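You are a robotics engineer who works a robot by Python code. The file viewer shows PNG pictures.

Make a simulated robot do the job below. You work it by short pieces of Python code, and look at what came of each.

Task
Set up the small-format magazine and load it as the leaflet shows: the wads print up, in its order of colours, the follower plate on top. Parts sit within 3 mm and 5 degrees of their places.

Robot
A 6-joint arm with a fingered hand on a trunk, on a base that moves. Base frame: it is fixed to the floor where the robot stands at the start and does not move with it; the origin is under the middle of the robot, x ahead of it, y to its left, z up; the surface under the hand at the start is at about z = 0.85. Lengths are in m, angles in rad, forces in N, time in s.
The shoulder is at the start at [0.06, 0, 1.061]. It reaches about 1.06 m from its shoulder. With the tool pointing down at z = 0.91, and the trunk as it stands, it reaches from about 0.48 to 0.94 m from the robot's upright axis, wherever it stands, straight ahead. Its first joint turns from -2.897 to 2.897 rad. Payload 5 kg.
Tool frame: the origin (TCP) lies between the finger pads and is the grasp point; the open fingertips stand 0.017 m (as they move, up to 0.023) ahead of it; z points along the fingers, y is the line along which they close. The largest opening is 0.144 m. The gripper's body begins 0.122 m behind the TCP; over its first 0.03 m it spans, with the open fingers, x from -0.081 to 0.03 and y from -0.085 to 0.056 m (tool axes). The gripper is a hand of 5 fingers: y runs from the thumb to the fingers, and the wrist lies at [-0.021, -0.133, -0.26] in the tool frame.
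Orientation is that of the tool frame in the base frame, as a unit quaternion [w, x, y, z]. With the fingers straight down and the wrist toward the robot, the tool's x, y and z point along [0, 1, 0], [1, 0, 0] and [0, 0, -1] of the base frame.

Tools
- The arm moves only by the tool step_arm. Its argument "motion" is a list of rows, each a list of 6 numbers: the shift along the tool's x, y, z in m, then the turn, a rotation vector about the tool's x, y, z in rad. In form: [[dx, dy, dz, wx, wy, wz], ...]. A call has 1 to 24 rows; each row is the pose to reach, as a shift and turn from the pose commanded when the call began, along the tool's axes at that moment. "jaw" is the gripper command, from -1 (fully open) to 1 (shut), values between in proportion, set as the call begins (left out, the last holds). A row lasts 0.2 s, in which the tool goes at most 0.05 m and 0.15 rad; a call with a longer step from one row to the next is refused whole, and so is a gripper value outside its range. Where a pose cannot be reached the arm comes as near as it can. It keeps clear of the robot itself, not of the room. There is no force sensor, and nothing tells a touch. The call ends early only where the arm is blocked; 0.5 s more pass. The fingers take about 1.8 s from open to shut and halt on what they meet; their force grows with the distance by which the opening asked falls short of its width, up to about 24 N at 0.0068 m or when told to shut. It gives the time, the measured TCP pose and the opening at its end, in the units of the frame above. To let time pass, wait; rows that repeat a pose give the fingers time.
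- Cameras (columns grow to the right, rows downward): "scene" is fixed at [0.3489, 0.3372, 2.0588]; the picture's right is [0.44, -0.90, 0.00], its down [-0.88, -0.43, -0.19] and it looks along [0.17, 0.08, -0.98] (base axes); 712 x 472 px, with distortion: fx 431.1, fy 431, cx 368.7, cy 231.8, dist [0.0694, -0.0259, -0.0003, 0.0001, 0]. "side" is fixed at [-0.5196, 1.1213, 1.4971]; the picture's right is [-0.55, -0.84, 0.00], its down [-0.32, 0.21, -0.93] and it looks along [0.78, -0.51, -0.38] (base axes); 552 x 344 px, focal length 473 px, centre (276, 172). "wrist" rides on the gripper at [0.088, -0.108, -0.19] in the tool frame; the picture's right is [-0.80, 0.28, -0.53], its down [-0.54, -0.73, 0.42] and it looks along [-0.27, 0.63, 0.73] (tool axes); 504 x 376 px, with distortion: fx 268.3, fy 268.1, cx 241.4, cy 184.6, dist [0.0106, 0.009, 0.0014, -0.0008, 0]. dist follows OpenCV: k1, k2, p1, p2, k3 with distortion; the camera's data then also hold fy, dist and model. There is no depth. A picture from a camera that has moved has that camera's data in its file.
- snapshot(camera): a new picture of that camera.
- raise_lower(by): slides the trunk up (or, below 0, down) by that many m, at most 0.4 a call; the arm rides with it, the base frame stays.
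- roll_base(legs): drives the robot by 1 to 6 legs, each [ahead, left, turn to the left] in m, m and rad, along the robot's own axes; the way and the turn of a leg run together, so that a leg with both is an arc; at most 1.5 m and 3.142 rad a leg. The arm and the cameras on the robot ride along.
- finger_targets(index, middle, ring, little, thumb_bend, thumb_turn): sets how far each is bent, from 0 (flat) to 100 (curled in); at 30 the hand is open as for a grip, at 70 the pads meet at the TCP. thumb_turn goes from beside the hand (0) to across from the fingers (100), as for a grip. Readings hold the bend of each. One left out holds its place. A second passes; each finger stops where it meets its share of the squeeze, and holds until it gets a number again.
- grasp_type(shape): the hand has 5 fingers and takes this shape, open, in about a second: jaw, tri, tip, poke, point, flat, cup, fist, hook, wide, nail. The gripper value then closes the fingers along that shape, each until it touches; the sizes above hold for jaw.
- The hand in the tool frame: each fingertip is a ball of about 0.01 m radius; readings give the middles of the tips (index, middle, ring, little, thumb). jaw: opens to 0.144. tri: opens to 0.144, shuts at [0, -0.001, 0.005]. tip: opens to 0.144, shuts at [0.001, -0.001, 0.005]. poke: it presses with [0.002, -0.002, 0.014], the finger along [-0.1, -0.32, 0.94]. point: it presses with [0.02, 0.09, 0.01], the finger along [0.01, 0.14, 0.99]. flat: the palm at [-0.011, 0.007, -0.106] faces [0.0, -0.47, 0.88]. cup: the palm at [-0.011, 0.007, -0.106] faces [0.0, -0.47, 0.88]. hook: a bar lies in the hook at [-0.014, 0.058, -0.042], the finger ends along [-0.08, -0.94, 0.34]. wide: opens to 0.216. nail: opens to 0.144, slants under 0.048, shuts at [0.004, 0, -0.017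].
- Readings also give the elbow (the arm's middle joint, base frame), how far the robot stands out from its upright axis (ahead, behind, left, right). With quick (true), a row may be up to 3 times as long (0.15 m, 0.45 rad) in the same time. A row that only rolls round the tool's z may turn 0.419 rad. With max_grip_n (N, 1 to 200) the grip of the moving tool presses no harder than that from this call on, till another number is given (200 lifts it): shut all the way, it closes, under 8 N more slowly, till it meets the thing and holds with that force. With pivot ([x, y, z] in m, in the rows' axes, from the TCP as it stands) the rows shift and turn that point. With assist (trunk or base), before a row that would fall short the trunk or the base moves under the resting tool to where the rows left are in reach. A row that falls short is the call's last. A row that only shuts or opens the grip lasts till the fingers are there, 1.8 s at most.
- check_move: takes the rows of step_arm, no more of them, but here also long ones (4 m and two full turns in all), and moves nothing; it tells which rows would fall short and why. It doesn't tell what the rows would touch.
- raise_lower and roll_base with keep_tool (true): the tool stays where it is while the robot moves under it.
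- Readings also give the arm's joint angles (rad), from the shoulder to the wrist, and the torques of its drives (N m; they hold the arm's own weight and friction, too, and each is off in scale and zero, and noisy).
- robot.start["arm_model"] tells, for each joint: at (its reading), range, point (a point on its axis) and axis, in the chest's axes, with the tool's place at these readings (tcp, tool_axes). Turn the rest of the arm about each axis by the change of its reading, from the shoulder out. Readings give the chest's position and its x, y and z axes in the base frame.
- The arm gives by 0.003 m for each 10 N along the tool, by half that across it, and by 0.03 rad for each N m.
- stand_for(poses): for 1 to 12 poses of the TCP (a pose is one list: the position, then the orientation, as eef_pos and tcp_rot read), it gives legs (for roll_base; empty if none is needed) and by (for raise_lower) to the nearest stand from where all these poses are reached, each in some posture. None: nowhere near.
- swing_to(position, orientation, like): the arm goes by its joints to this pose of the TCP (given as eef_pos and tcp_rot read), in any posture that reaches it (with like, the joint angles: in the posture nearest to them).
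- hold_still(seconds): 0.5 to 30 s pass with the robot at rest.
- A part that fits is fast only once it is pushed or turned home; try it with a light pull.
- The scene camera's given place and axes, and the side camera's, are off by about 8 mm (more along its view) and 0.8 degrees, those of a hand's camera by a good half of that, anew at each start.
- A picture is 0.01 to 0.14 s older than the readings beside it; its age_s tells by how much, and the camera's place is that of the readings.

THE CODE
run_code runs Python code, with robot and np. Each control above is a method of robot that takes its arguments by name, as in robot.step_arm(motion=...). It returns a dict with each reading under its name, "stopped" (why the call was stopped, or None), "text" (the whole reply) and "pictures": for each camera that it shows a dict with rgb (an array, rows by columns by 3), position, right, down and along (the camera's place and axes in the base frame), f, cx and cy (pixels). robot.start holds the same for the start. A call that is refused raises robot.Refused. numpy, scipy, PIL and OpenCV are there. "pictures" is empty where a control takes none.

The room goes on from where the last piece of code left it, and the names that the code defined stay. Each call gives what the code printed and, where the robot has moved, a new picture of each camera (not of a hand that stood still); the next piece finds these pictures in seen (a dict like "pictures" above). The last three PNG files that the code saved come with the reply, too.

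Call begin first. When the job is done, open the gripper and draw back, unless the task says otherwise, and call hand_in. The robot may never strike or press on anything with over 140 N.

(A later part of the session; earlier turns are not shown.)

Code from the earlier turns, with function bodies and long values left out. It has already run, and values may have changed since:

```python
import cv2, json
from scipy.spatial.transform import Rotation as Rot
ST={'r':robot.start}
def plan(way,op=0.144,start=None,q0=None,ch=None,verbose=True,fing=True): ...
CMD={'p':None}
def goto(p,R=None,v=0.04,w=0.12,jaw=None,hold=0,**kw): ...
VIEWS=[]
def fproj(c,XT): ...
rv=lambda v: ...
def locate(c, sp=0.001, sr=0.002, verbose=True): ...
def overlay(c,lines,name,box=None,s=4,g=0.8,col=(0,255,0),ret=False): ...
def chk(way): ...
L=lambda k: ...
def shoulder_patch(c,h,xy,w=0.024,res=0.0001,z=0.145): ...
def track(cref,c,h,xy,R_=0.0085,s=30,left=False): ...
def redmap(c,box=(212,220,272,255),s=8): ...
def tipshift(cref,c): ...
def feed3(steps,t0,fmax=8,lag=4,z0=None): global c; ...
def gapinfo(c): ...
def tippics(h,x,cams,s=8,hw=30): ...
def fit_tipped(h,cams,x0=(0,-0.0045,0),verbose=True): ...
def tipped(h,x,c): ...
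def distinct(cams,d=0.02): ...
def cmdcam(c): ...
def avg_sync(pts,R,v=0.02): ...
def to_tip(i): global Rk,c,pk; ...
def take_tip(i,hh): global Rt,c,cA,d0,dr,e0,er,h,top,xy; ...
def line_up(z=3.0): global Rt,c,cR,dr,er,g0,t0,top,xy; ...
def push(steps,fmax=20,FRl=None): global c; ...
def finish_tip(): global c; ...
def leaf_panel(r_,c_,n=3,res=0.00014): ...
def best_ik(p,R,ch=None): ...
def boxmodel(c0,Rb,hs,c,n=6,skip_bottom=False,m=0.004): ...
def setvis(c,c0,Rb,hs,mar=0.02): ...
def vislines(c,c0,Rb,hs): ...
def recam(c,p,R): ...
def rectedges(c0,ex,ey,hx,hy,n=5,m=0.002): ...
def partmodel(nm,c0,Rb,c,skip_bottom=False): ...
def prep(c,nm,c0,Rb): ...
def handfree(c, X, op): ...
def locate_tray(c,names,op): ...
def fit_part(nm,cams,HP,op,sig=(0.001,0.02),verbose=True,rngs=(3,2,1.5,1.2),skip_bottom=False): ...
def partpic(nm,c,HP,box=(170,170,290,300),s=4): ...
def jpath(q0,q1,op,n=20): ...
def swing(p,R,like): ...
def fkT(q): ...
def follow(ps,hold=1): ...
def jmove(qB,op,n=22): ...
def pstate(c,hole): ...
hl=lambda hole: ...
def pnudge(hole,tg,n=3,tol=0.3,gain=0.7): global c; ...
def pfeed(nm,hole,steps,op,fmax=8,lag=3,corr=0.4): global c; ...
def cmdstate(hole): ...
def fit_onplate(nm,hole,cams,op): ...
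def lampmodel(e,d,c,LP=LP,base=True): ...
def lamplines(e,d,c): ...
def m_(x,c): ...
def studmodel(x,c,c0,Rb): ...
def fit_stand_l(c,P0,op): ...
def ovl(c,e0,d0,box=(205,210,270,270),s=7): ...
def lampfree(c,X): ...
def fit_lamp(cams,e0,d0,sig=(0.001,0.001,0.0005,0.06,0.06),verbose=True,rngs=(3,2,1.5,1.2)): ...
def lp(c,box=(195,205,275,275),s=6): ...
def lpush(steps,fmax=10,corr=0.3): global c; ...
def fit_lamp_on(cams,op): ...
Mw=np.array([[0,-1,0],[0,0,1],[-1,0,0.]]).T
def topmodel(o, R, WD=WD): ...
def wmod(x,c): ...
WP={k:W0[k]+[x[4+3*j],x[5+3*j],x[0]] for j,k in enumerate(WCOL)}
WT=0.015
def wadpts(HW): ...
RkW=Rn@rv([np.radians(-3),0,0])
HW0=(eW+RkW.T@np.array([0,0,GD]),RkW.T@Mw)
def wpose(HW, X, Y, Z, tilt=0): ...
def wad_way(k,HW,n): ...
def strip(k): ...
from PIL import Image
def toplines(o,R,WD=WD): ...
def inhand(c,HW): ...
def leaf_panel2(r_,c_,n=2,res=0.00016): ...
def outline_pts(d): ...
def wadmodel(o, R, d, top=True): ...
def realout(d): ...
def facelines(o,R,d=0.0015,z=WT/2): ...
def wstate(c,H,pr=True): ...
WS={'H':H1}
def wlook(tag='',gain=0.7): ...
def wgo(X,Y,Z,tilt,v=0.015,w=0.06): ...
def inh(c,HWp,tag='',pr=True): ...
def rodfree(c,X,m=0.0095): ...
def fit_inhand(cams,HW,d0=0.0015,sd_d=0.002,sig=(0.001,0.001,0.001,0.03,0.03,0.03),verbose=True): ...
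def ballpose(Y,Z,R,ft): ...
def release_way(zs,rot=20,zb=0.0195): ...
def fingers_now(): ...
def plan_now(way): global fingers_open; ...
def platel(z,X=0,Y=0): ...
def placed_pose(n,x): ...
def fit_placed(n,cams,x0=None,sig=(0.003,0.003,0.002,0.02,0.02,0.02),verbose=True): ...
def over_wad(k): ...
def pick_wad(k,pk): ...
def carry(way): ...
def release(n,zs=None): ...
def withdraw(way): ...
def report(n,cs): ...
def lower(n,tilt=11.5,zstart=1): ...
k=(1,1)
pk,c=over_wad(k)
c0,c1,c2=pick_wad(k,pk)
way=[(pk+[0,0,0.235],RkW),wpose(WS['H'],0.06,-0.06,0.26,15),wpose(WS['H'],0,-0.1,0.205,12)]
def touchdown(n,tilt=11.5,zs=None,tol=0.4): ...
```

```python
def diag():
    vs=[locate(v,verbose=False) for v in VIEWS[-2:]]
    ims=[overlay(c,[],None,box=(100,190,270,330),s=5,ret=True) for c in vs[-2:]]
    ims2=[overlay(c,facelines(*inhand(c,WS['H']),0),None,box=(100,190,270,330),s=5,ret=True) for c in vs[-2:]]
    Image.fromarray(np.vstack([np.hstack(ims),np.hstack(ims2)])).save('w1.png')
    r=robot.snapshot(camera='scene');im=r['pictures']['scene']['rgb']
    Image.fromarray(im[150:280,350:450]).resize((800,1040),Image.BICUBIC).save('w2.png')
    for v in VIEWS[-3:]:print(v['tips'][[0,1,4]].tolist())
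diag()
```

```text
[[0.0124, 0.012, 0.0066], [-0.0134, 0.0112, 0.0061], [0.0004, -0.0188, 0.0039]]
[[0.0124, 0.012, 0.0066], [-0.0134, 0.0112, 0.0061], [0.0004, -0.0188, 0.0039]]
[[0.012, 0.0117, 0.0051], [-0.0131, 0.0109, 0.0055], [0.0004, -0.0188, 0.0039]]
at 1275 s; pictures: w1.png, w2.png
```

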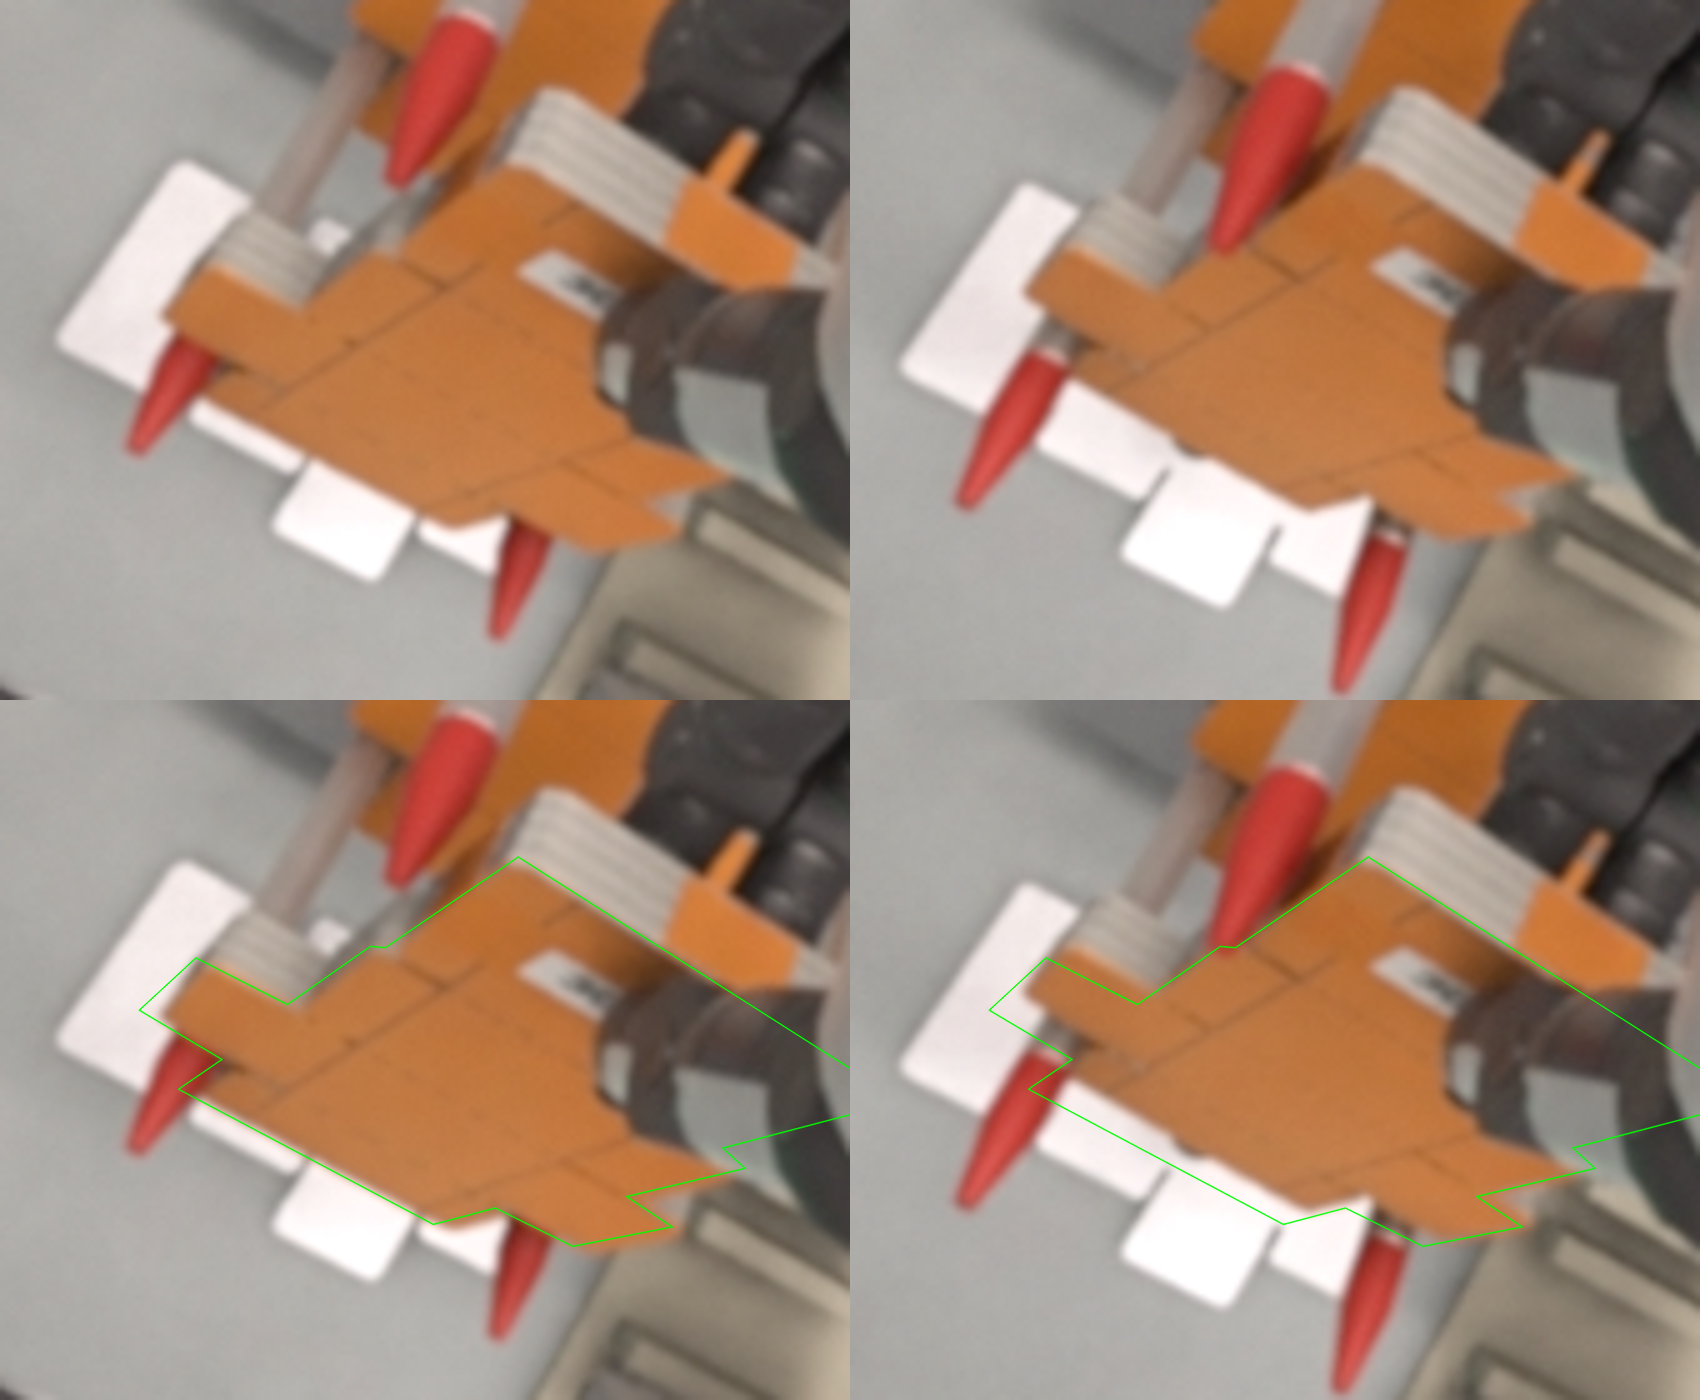

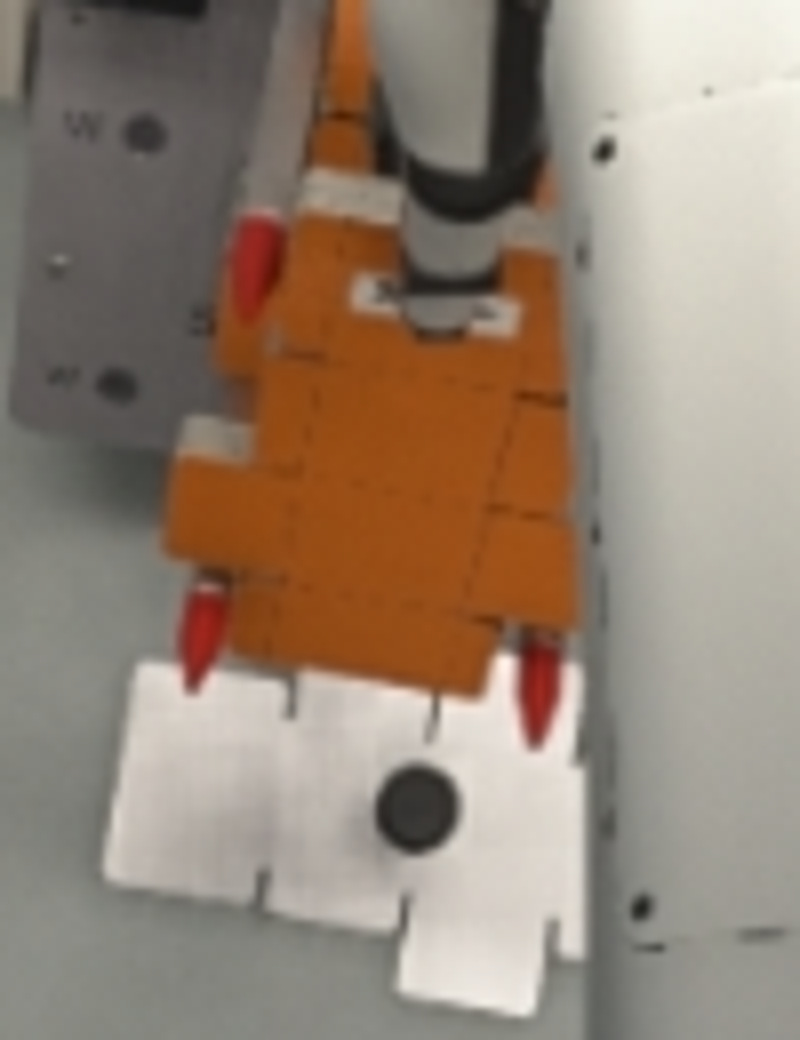

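```python
from scipy.ndimage import map_coordinates
def coarse(c,Hp):
    img=cv2.GaussianBlur(c['rgb'].astype(np.float32),(0,0),0.6)
    X0_,_=wadmodel(*inhand(c,Hp),0,top=False);u=fproj(c,X0_)
    m=~((u[:,0]>216)&(u[:,1]>243)&(u[:,1]<278+(u[:,0]-222)*0.55))&(u[:,0]<258)&rodfree(c,X0_);m[-8:]=False
    oc,Rc=inhand(c,Hp);ui=fproj(c,np.array([oc+Rc@[x,y,WT/2] for x in (-0.02,-0.01) for y in (-0.08,-0.1,-0.12,-0.14)]))
    col=np.median(np.array([img[int(round(b)),int(round(a))] for a,b in ui]),0);col/=np.linalg.norm(col)
    sim=np.exp(-(np.arccos(np.clip((img@col)/(np.linalg.norm(img,axis=2)+1e-6),-1,1))/0.15)**2)
    best=(-1e9,None)
    for dp in np.radians(np.arange(-4,4.1,0.4)):
        for dy in np.radians(np.arange(-2.5,2.6,0.35)):
            R1=Hp[1]@rv([dp,0,dy]);H=(WS['pin']+R1@[0,0.013,0],R1);o,R=inhand(c,H)
            X,Tn=wadmodel(o,R,0,top=False);X=X[m];Tn=Tn[m];u=fproj(c,X);t=fproj(c,X+Tn*0.001)-u;t/=np.linalg.norm(t,axis=1,keepdims=True)
            ni=fproj(c,X+np.cross(R[:,2],Tn)*0.001)-u;nn=np.c_[-t[:,1],t[:,0]];nn*=np.sign((nn*ni).sum(1))[:,None]
            sc=(map_coordinates(sim,(u+nn*1.3).T[::-1],order=1)-map_coordinates(sim,(u-nn*1.3).T[::-1],order=1)).sum()-20*(dp**2+dy**2)
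            if sc>best[0]:best=(sc,H)
    return best[1]
def inh(c,HWp,tag='',pr=True):
    Hp=coarse(c,(WS['pin']+HWp[1]@[0,0.013,0],HWp[1]))
    H_,_=fit_inhand([c],Hp,d0=-0.0002,sd_d=0.0002,sig=(0.0007,0.0005,0.0007,0.02,0.02,0.02),verbose=False)
    if pr:print(tag,'in hand: o',np.round(H_[0]*1000,1),'rot',np.round(np.degrees(Rot.from_matrix(HW0[1].T@H_[1]).as_rotvec()),2),end=' | ')
    return H_
vs=[locate(v,verbose=False) for v in VIEWS[-3:]]
for c in vs:
    Hx=inh(c,WS['H']);wstate(c,Hx)
WS['H']=Hx
overlay(c,facelines(*inhand(c,Hx),0),'w1.png',box=(100,190,270,330),s=5)
```

```text
in hand: o [-0.1 -3.1 -9. ] rot [ 3.47 -1.1   0.38] | bottom [   0.8 -100.3  149. ] top [  0.7  96.1 189.4] tilt 11.6 roll -0.1 yaw 0.04
 in hand: o [-0.1 -3.2 -9. ] rot [ 3.79 -1.1   0.44] | bottom [  0.6 -99.8 133.3] top [  0.   96.4 174.5] tilt 11.8 roll -0.0 yaw 0.17
 in hand: o [-0.5 -3.8 -9.1] rot [ 5.69 -2.43 -0.05] | bottom [ -2.8 -99.6 114.8] top [ -0.   95.7 160.1] tilt 13.0 roll 1.2 yaw -1.09
at 1275 s; pictures: w1.png
```

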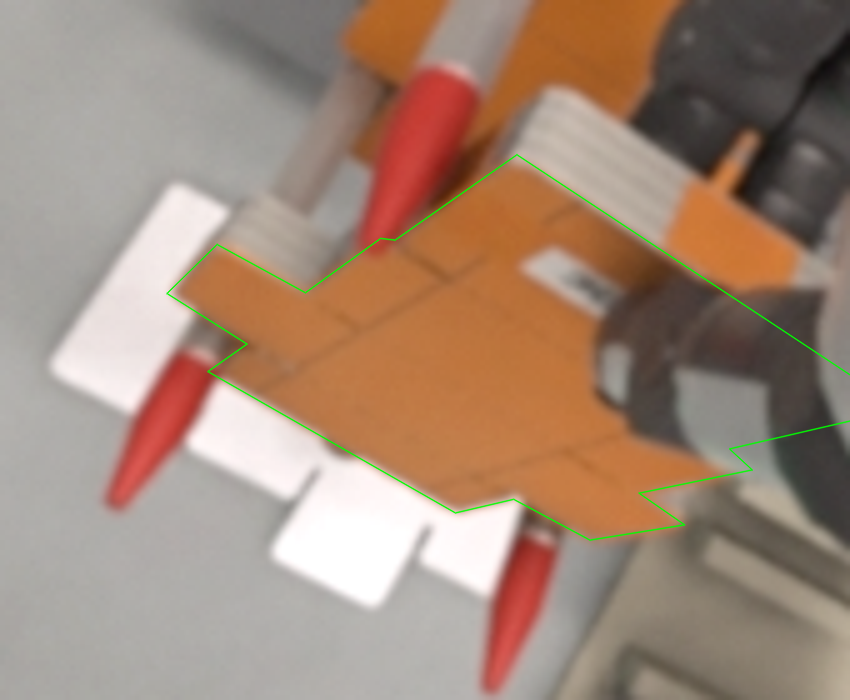

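```python
cs=lower(3,zstart=0.121);s=touchdown(3)
overlay(WS['c'],facelines(*inhand(WS['c'],WS['H']),0),'w1.png',box=(100,170,290,340),s=5)
```

```text
in hand: o [-0.6 -3.8 -9. ] rot [ 5.89 -2.5  -0.07] | bottom [   0.2 -100.1  119.2] top [ -0.4  96.1 160.5] tilt 11.9 roll 0.4 yaw 0.11
 in hand: o [-0.6 -3.9 -9. ] rot [ 6.07 -2.6   0.07] | bottom [   1.4 -100.6   94.6] top [  1.1  95.8 134.7] tilt 11.5 roll 0.2 yaw 0.05
 in hand: o [-0.6 -3.6 -9. ] rot [ 5.61 -2.19 -0.13] | bottom [  -2.2 -101.5   71.7] top [ -1.2  95.2 110.3] tilt 11.1 roll -0.2 yaw -0.27
 in hand: o [-0.7 -3.6 -9. ] rot [ 5.58 -2.28 -0.14] | bottom [  -0.9 -100.1   72.2] top [  0.   96.6 111.2] tilt 11.2 roll -0.1 yaw -0.27
 in hand: o [-0.6 -3.7 -9. ] rot [ 5.67 -2.24 -0.11] | bottom [   0.6 -100.3   57.7] top [ 0.3 95.9 99. ] tilt 11.9 roll 0.1 yaw 0.09
 in hand: o [-0.6 -3.7 -9. ] rot [ 5.6  -2.21 -0.17] | bottom [  -1.4 -100.8   50.1] top [-0.5 95.8 89.2] tilt 11.2 roll -0.1 yaw -0.24
 in hand: o [-0.7 -3.7 -9. ] rot [ 5.67 -2.25 -0.28] | bottom [   0.2 -100.6   45. ] top [ 0.  95.8 85.1] tilt 11.5 roll 0.2 yaw 0.01
at 1281 s; pictures: scene, wrist, side, w1.png
```

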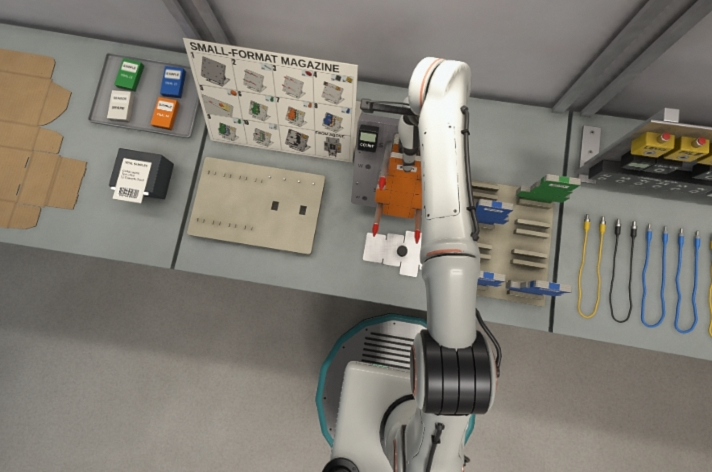

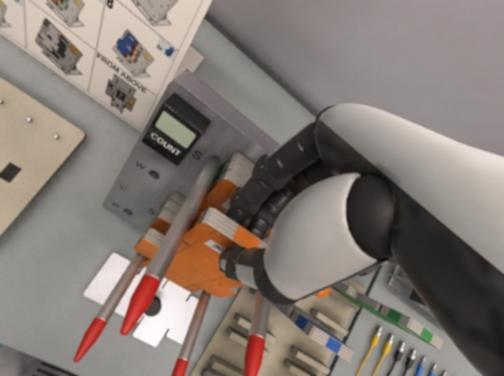

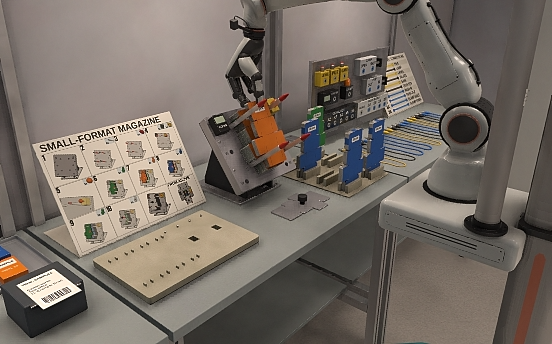

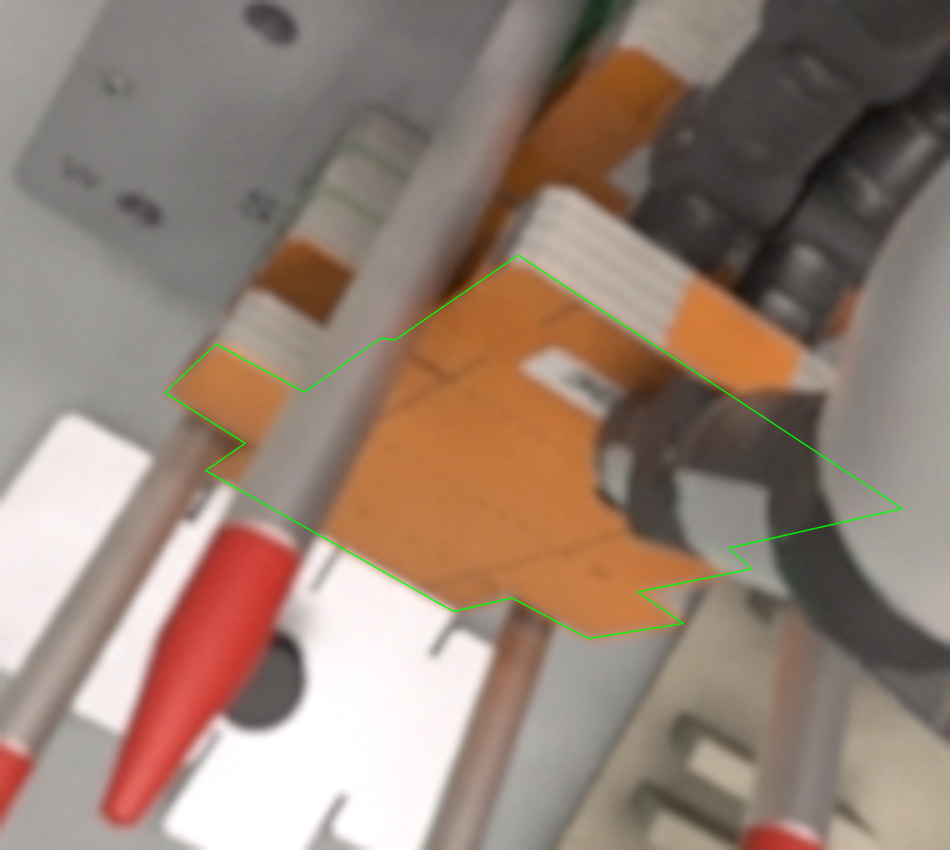

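```python
way,c=release(3);cs=withdraw(way);report(3,cs)
```

```text
balls [-1.2 82.6 75.3] [[0.0112, 0.0129, 0.0049], [-0.0137, 0.0112, 0.0061], [-0.0035, -0.0472, 0.0043]]
fit [ 0.17 -2.49 -1.15  4.64 -5.2   2.82] sd [0.12 0.24 0.31 1.9  2.92 1.38] n [30, 34, 39, 46] rms 0.24
wad 3 offset mm [ 0.2 -2.5 -1.1] deg [ 0.27 -0.3   0.16]
at 1294 s; pictures: scene, wrist, side, w1.png, w2.png
```

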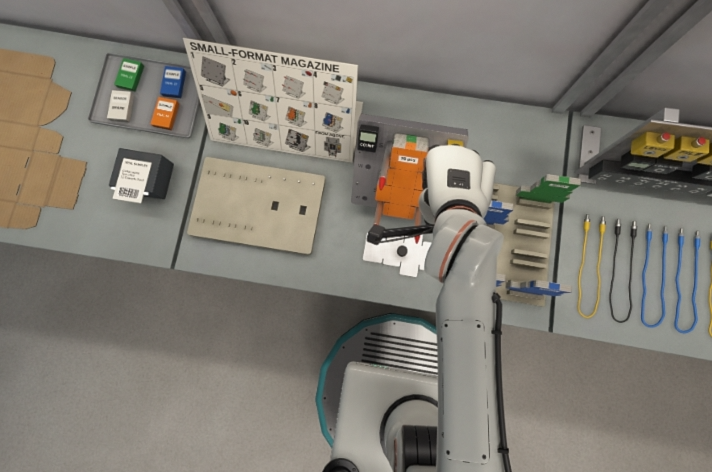

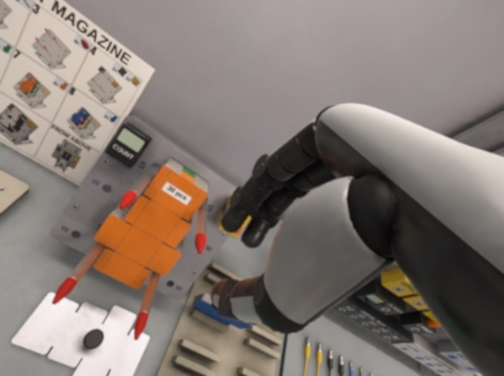

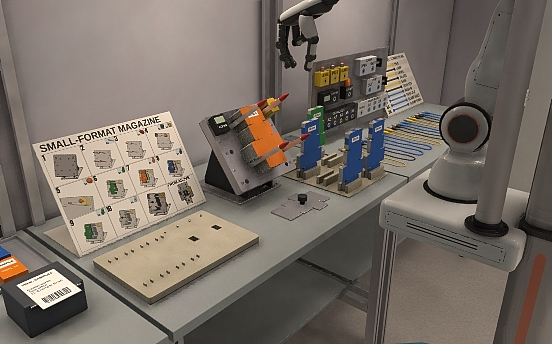

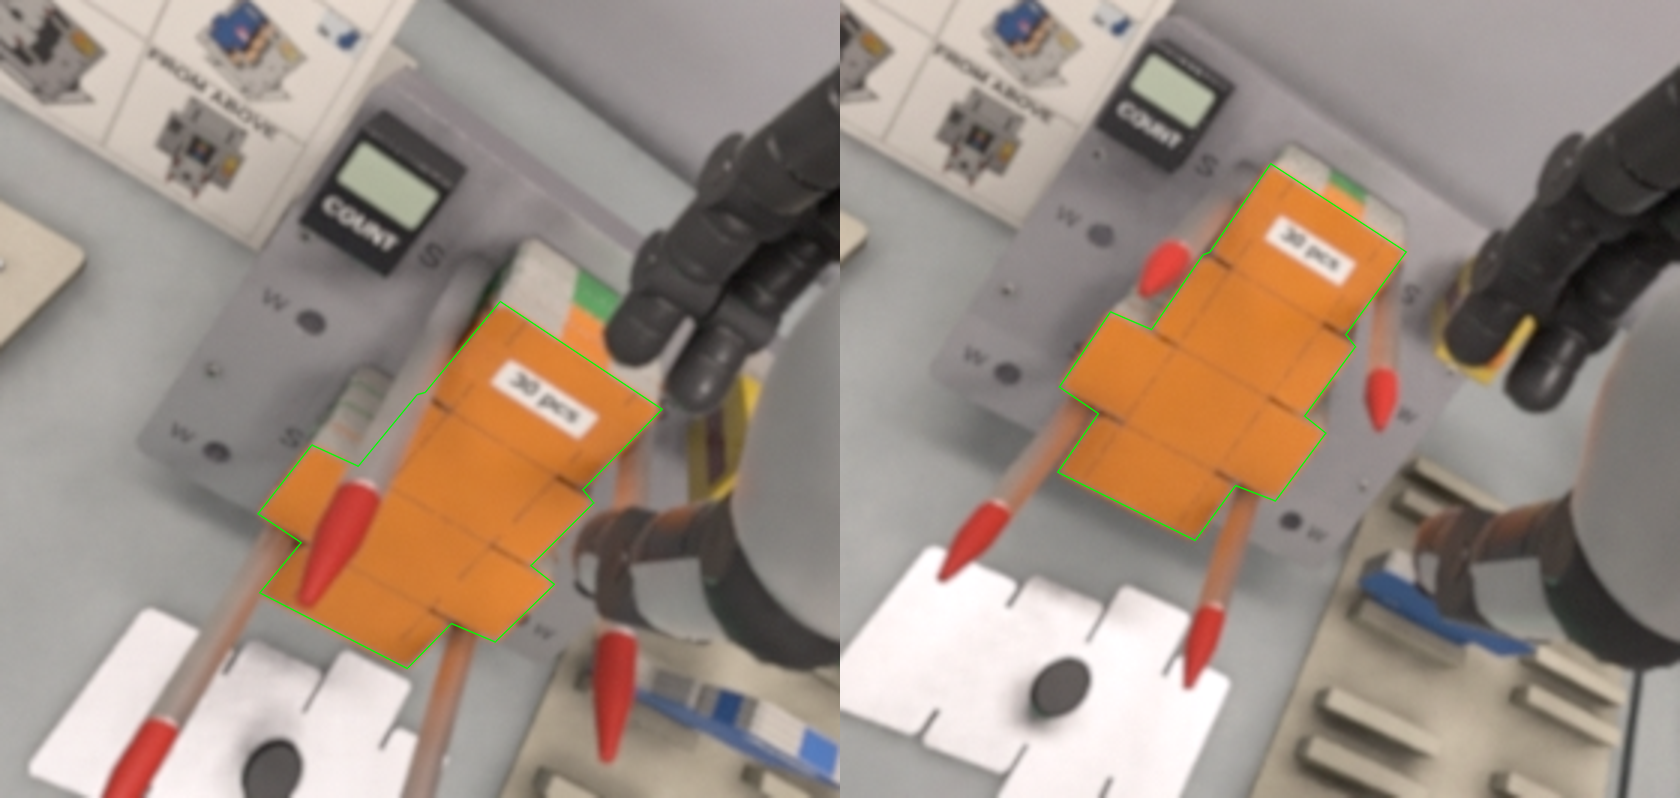

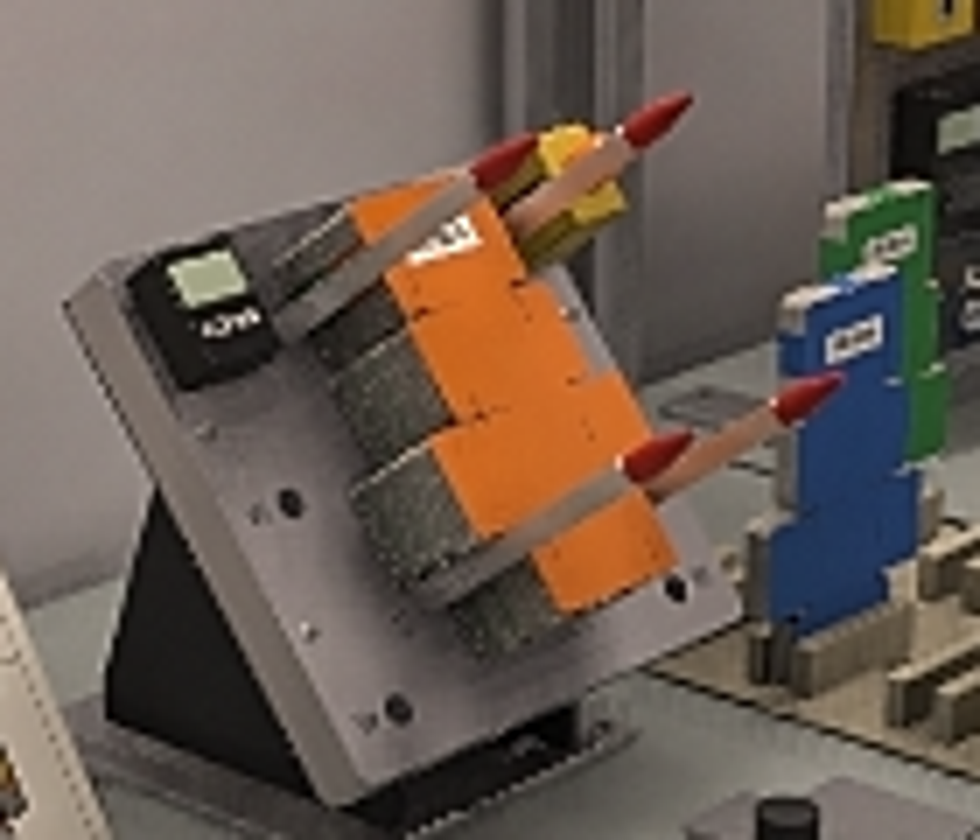

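```python
k=(2,0)
goto(np.r_[0.68,-0.034,1.24],RkW,v=0.035)
pk,c=over_wad(k)
print(c['tp']-CMD['p'],ST['r']['joint angles'],ST['r']['opening'])
overlay(c,toplines(WP[k],Mw),'w1.png',box=(110,160,330,340),s=4)
```

```text
every row is in reach
[ 0.0025 -0.0009 -0.0008] [0.312, 0.059, 0.0, 2.096, 0.483, 0.428, -0.913] 0.0344
at 1300 s; pictures: scene, wrist, side, w1.png
```

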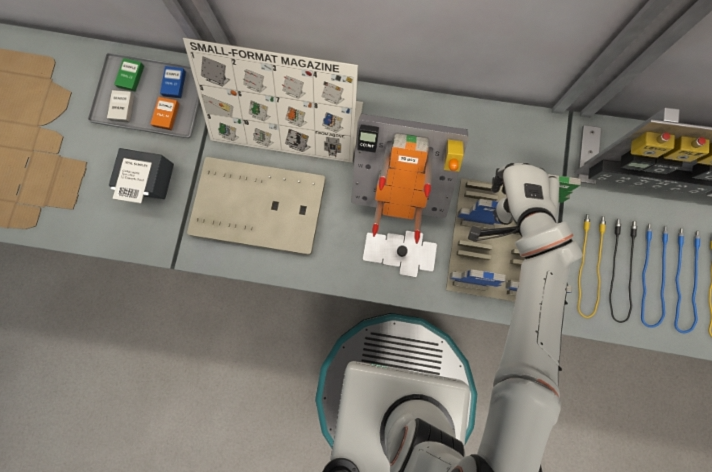

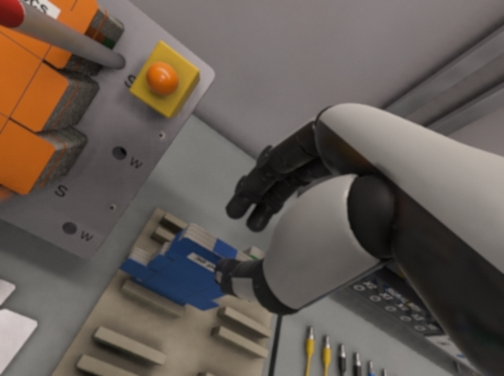

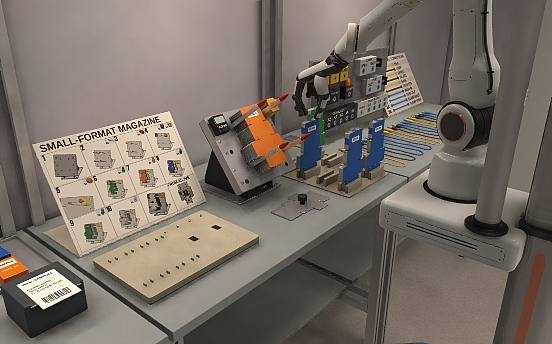

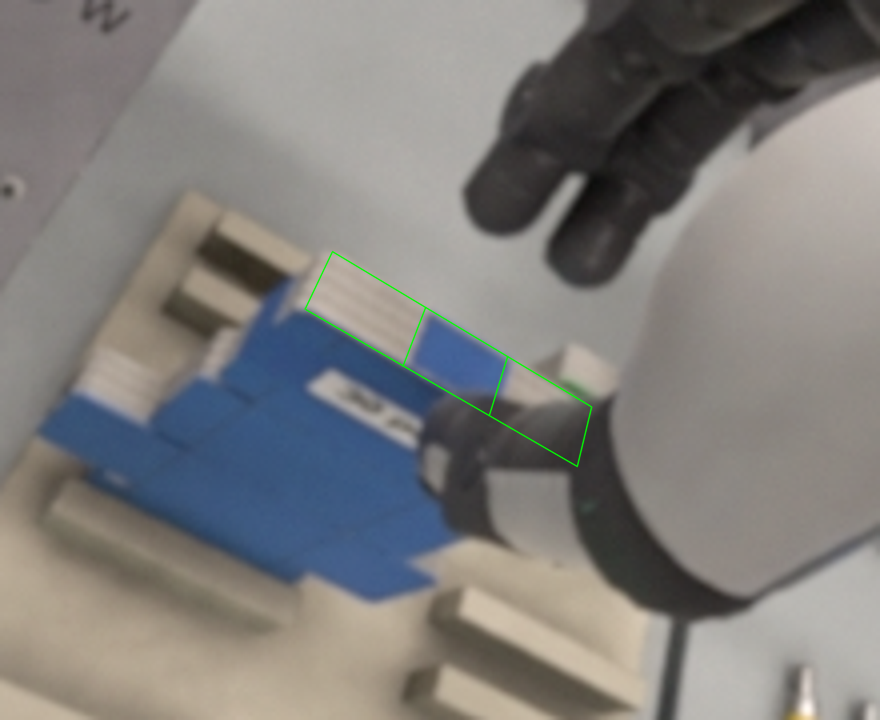

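```python
c0,c1,c2=pick_wad(k,pk)
Image.fromarray(np.hstack([overlay(c,facelines(*inhand(c,WS['H']),0),None,box=(110,185,290,320),s=5,ret=True) for c in (c1,c2)])).save('w1.png')
n=4
way=[(pk+[0,0,0.235],RkW),(np.r_[0.65,-0.03,pk[2]+0.235],RkW),wpose(WS['H'],0.06,-0.06,0.26,15),wpose(WS['H'],0,-0.1,0.205,12)]
plan(way,op=0.012);print(chk(way))
```

```text
offsets [[2.4, -0.8, -1.5], [2.6, 0.2, -1.5], [1.2, -1.0, -0.6]] [ 0.03 -0.04  0.14]
opening 0.008 [[0.0124, 0.0118, 0.0059], [-0.0132, 0.0114, 0.0051], [0.001, -0.0178, 0.0044]]
fit [ 0.96 -0.13  1.55  7.03 43.54  2.18 -0.25] sd [0.35 0.69 0.46 1.95 3.1  2.32 0.17] n [53] rms 0.34
fit [ 0.71  0.4   1.92  4.29 -3.38  1.38 -0.36] sd [0.28 0.54 0.35 1.63 2.68 1.76 0.15] n [52, 49] rms 0.38
 in hand: o [-0.6 -2.4 -9.7] rot [0.99 1.49 0.31] | 
ik 0.0000 dq 0.05 [ 0.31 -0.09  0.    1.75  0.02  0.96 -0.68] {'lamp': (0.059, 59)}
ik 0.0000 dq 0.05 [ 0.37 -0.3   0.    1.94  0.04  1.   -0.76] {}
ik 0.0000 dq 0.09 [-0.1  -0.11  0.    1.6  -0.53  1.64 -0.36] {'rod_lr': (0.046, 55)}
ik 0.0000 dq 0.04 [-0.22  0.02  0.    1.63 -0.51  1.51 -0.18] {'rod_ur': (0.049, 15), 'rod_lr': (0.03, 49), 'rod_ul': (0.049, 14), 'rod_ll': (0.03, 56)}
every row is in reach
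fingertips at the last pose, as now bent (base frame): [[0.563, 0.384, 1.233], [0.572, 0.362, 1.233], [0.598, 0.345, 1.331], [0.605, 0.33, 1.338], [0.541, 0.365, 1.247]]
at 1309 s; pictures: scene, wrist, side, w1.png
```

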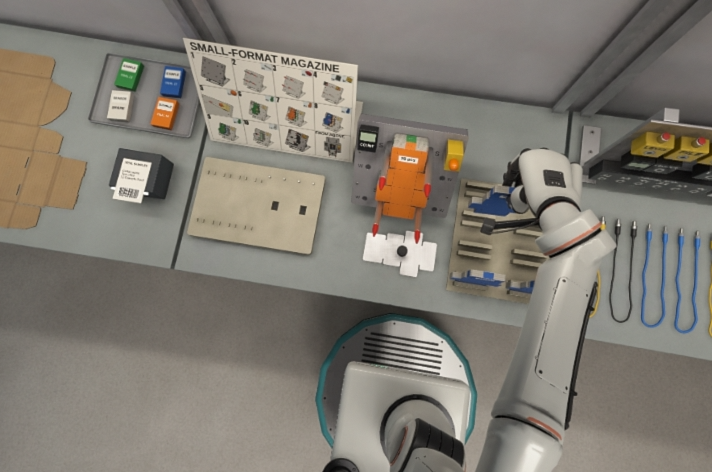

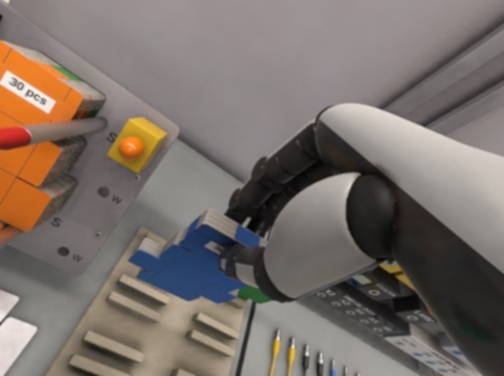

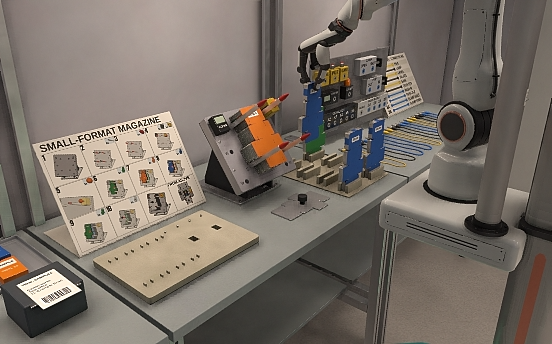

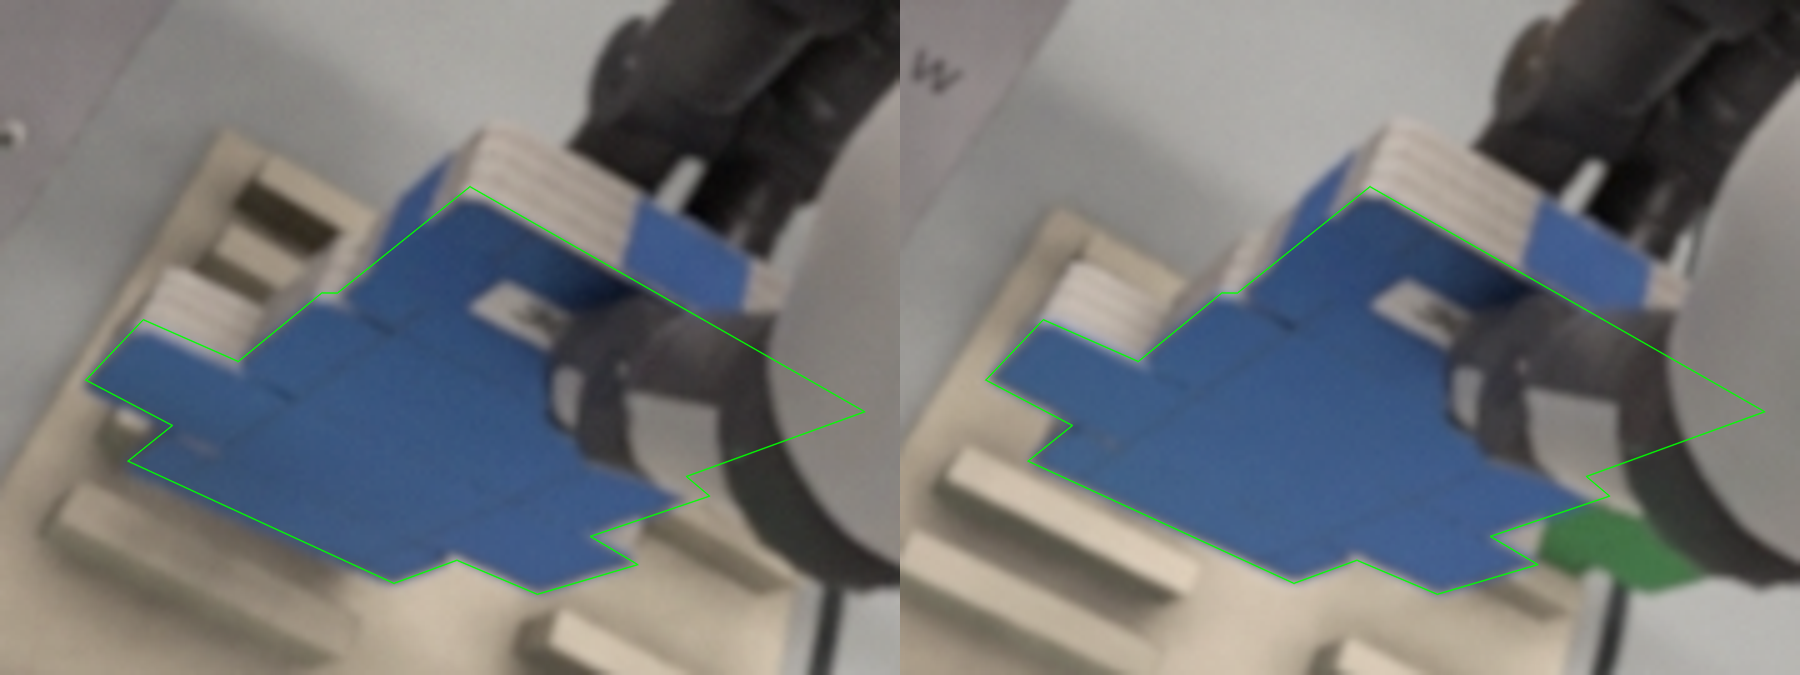

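```python
c=carry(way);cs=lower(4);s=touchdown(4)
overlay(WS['c'],facelines(*inhand(WS['c'],WS['H']),0),'w1.png',box=(100,170,290,340),s=5)
```

```text
in hand: o [-0.6 -2.6 -9.7] rot [ 2.25  1.77 -0.54] | bottom [ 57.6 -59.1 257. ] top [ 60.3 133.2 313.9] tilt 16.5 roll -0.7 yaw -0.63
 in hand: o [-0.5 -2.8 -9.7] rot [ 2.72  1.6  -0.68] | bottom [   1.1 -100.   203.1] top [  0.7  95.7 246.8] tilt 12.6 roll 0.2 yaw 0.08
 in hand: o [-0.6 -2.9 -9.7] rot [ 2.94  1.62 -0.6 ] | bottom [   0.1 -100.3  184.4] top [  0.4  96.  225.3] tilt 11.8 roll -0.1 yaw -0.07
 in hand: o [-0.6 -2.9 -9.7] rot [ 2.98  1.64 -0.68] | bottom [  -0.9 -101.3  165.3] top [ -0.8  95.2 204.8] tilt 11.4 roll 0.1 yaw -0.03
 in hand: o [-0.5 -2.9 -9.6] rot [ 3.02  1.65 -0.64] | bottom [  -0.3 -102.1  149.6] top [ -0.4  94.4 189.4] tilt 11.4 roll -0.0 yaw 0.04
 in hand: o [-0.5 -3.  -9.7] rot [ 3.1   1.61 -0.67] | bottom [  -0.7 -100.6  135.8] top [ -0.4  95.9 175.6] tilt 11.5 roll 0.0 yaw -0.09
 in hand: o [-0.6 -3.  -9.6] rot [ 3.1   1.56 -0.73] | bottom [   0.8 -101.3  119.7] top [  1.2  95.2 159.7] tilt 11.5 roll 0.1 yaw -0.11
 in hand: o [-0.6 -2.9 -9.6] rot [ 3.12  1.65 -0.68] | bottom [   0.1 -100.9   94.1] top [  0.5  95.6 134.1] tilt 11.5 roll 0.0 yaw -0.14
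 in hand: o [-0.6 -2.9 -9.6] rot [ 3.3   1.63 -0.58] | bottom [  -0.3 -100.3   73.4] top [ -0.1  96.  114.3] tilt 11.8 roll 0.1 yaw -0.07
 in hand: o [-0.6 -2.9 -9.6] rot [ 3.26  1.58 -0.66] | bottom [  -0.1 -101.    63. ] top [ -0.6  95.4 103.6] tilt 11.7 roll -0.2 yaw 0.21
 in hand: o [-0.6 -3.  -9.6] rot [ 3.35  1.54 -0.65] | bottom [   0.2 -100.3   60.1] top [ -0.4  96.  101. ] tilt 11.8 roll -0.1 yaw 0.22
at 1325 s; pictures: scene, wrist, side, w1.png
```

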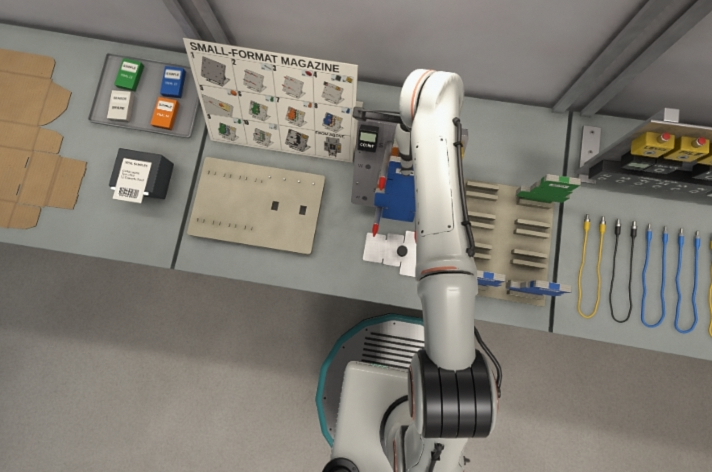

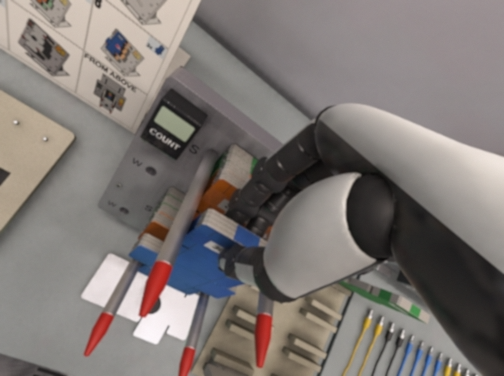

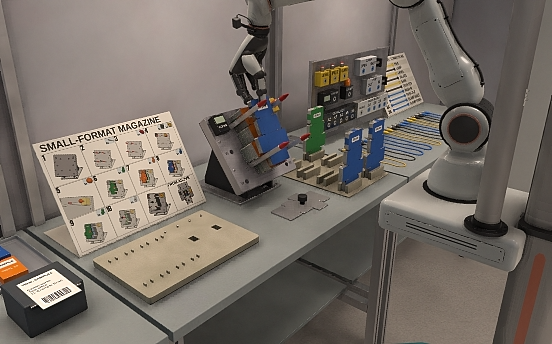

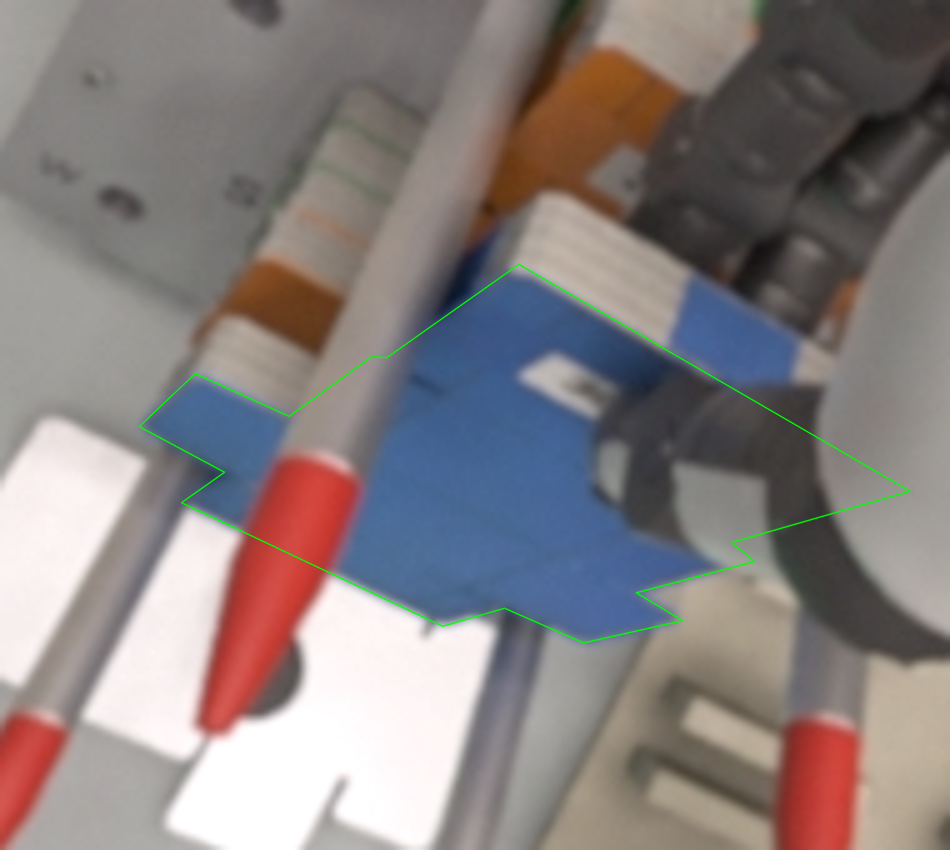

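```python
way,c=release(4);cs=withdraw(way);report(4,cs)
```

```text
balls [-0.1 82.4 89.7] [[0.0124, 0.0121, 0.0058], [-0.0123, 0.0128, 0.0056], [-0.0034, -0.0468, 0.0043]]
fit [-0.16 -3.12 -0.99  5.78 -2.86  1.41] sd [0.13 0.25 0.31 1.86 2.82 1.4 ] n [29, 39, 39, 41] rms 0.26
wad 4 offset mm [-0.2 -3.1 -1. ] deg [ 0.33 -0.16  0.08]
at 1338 s; pictures: scene, wrist, side, w1.png, w2.png
```

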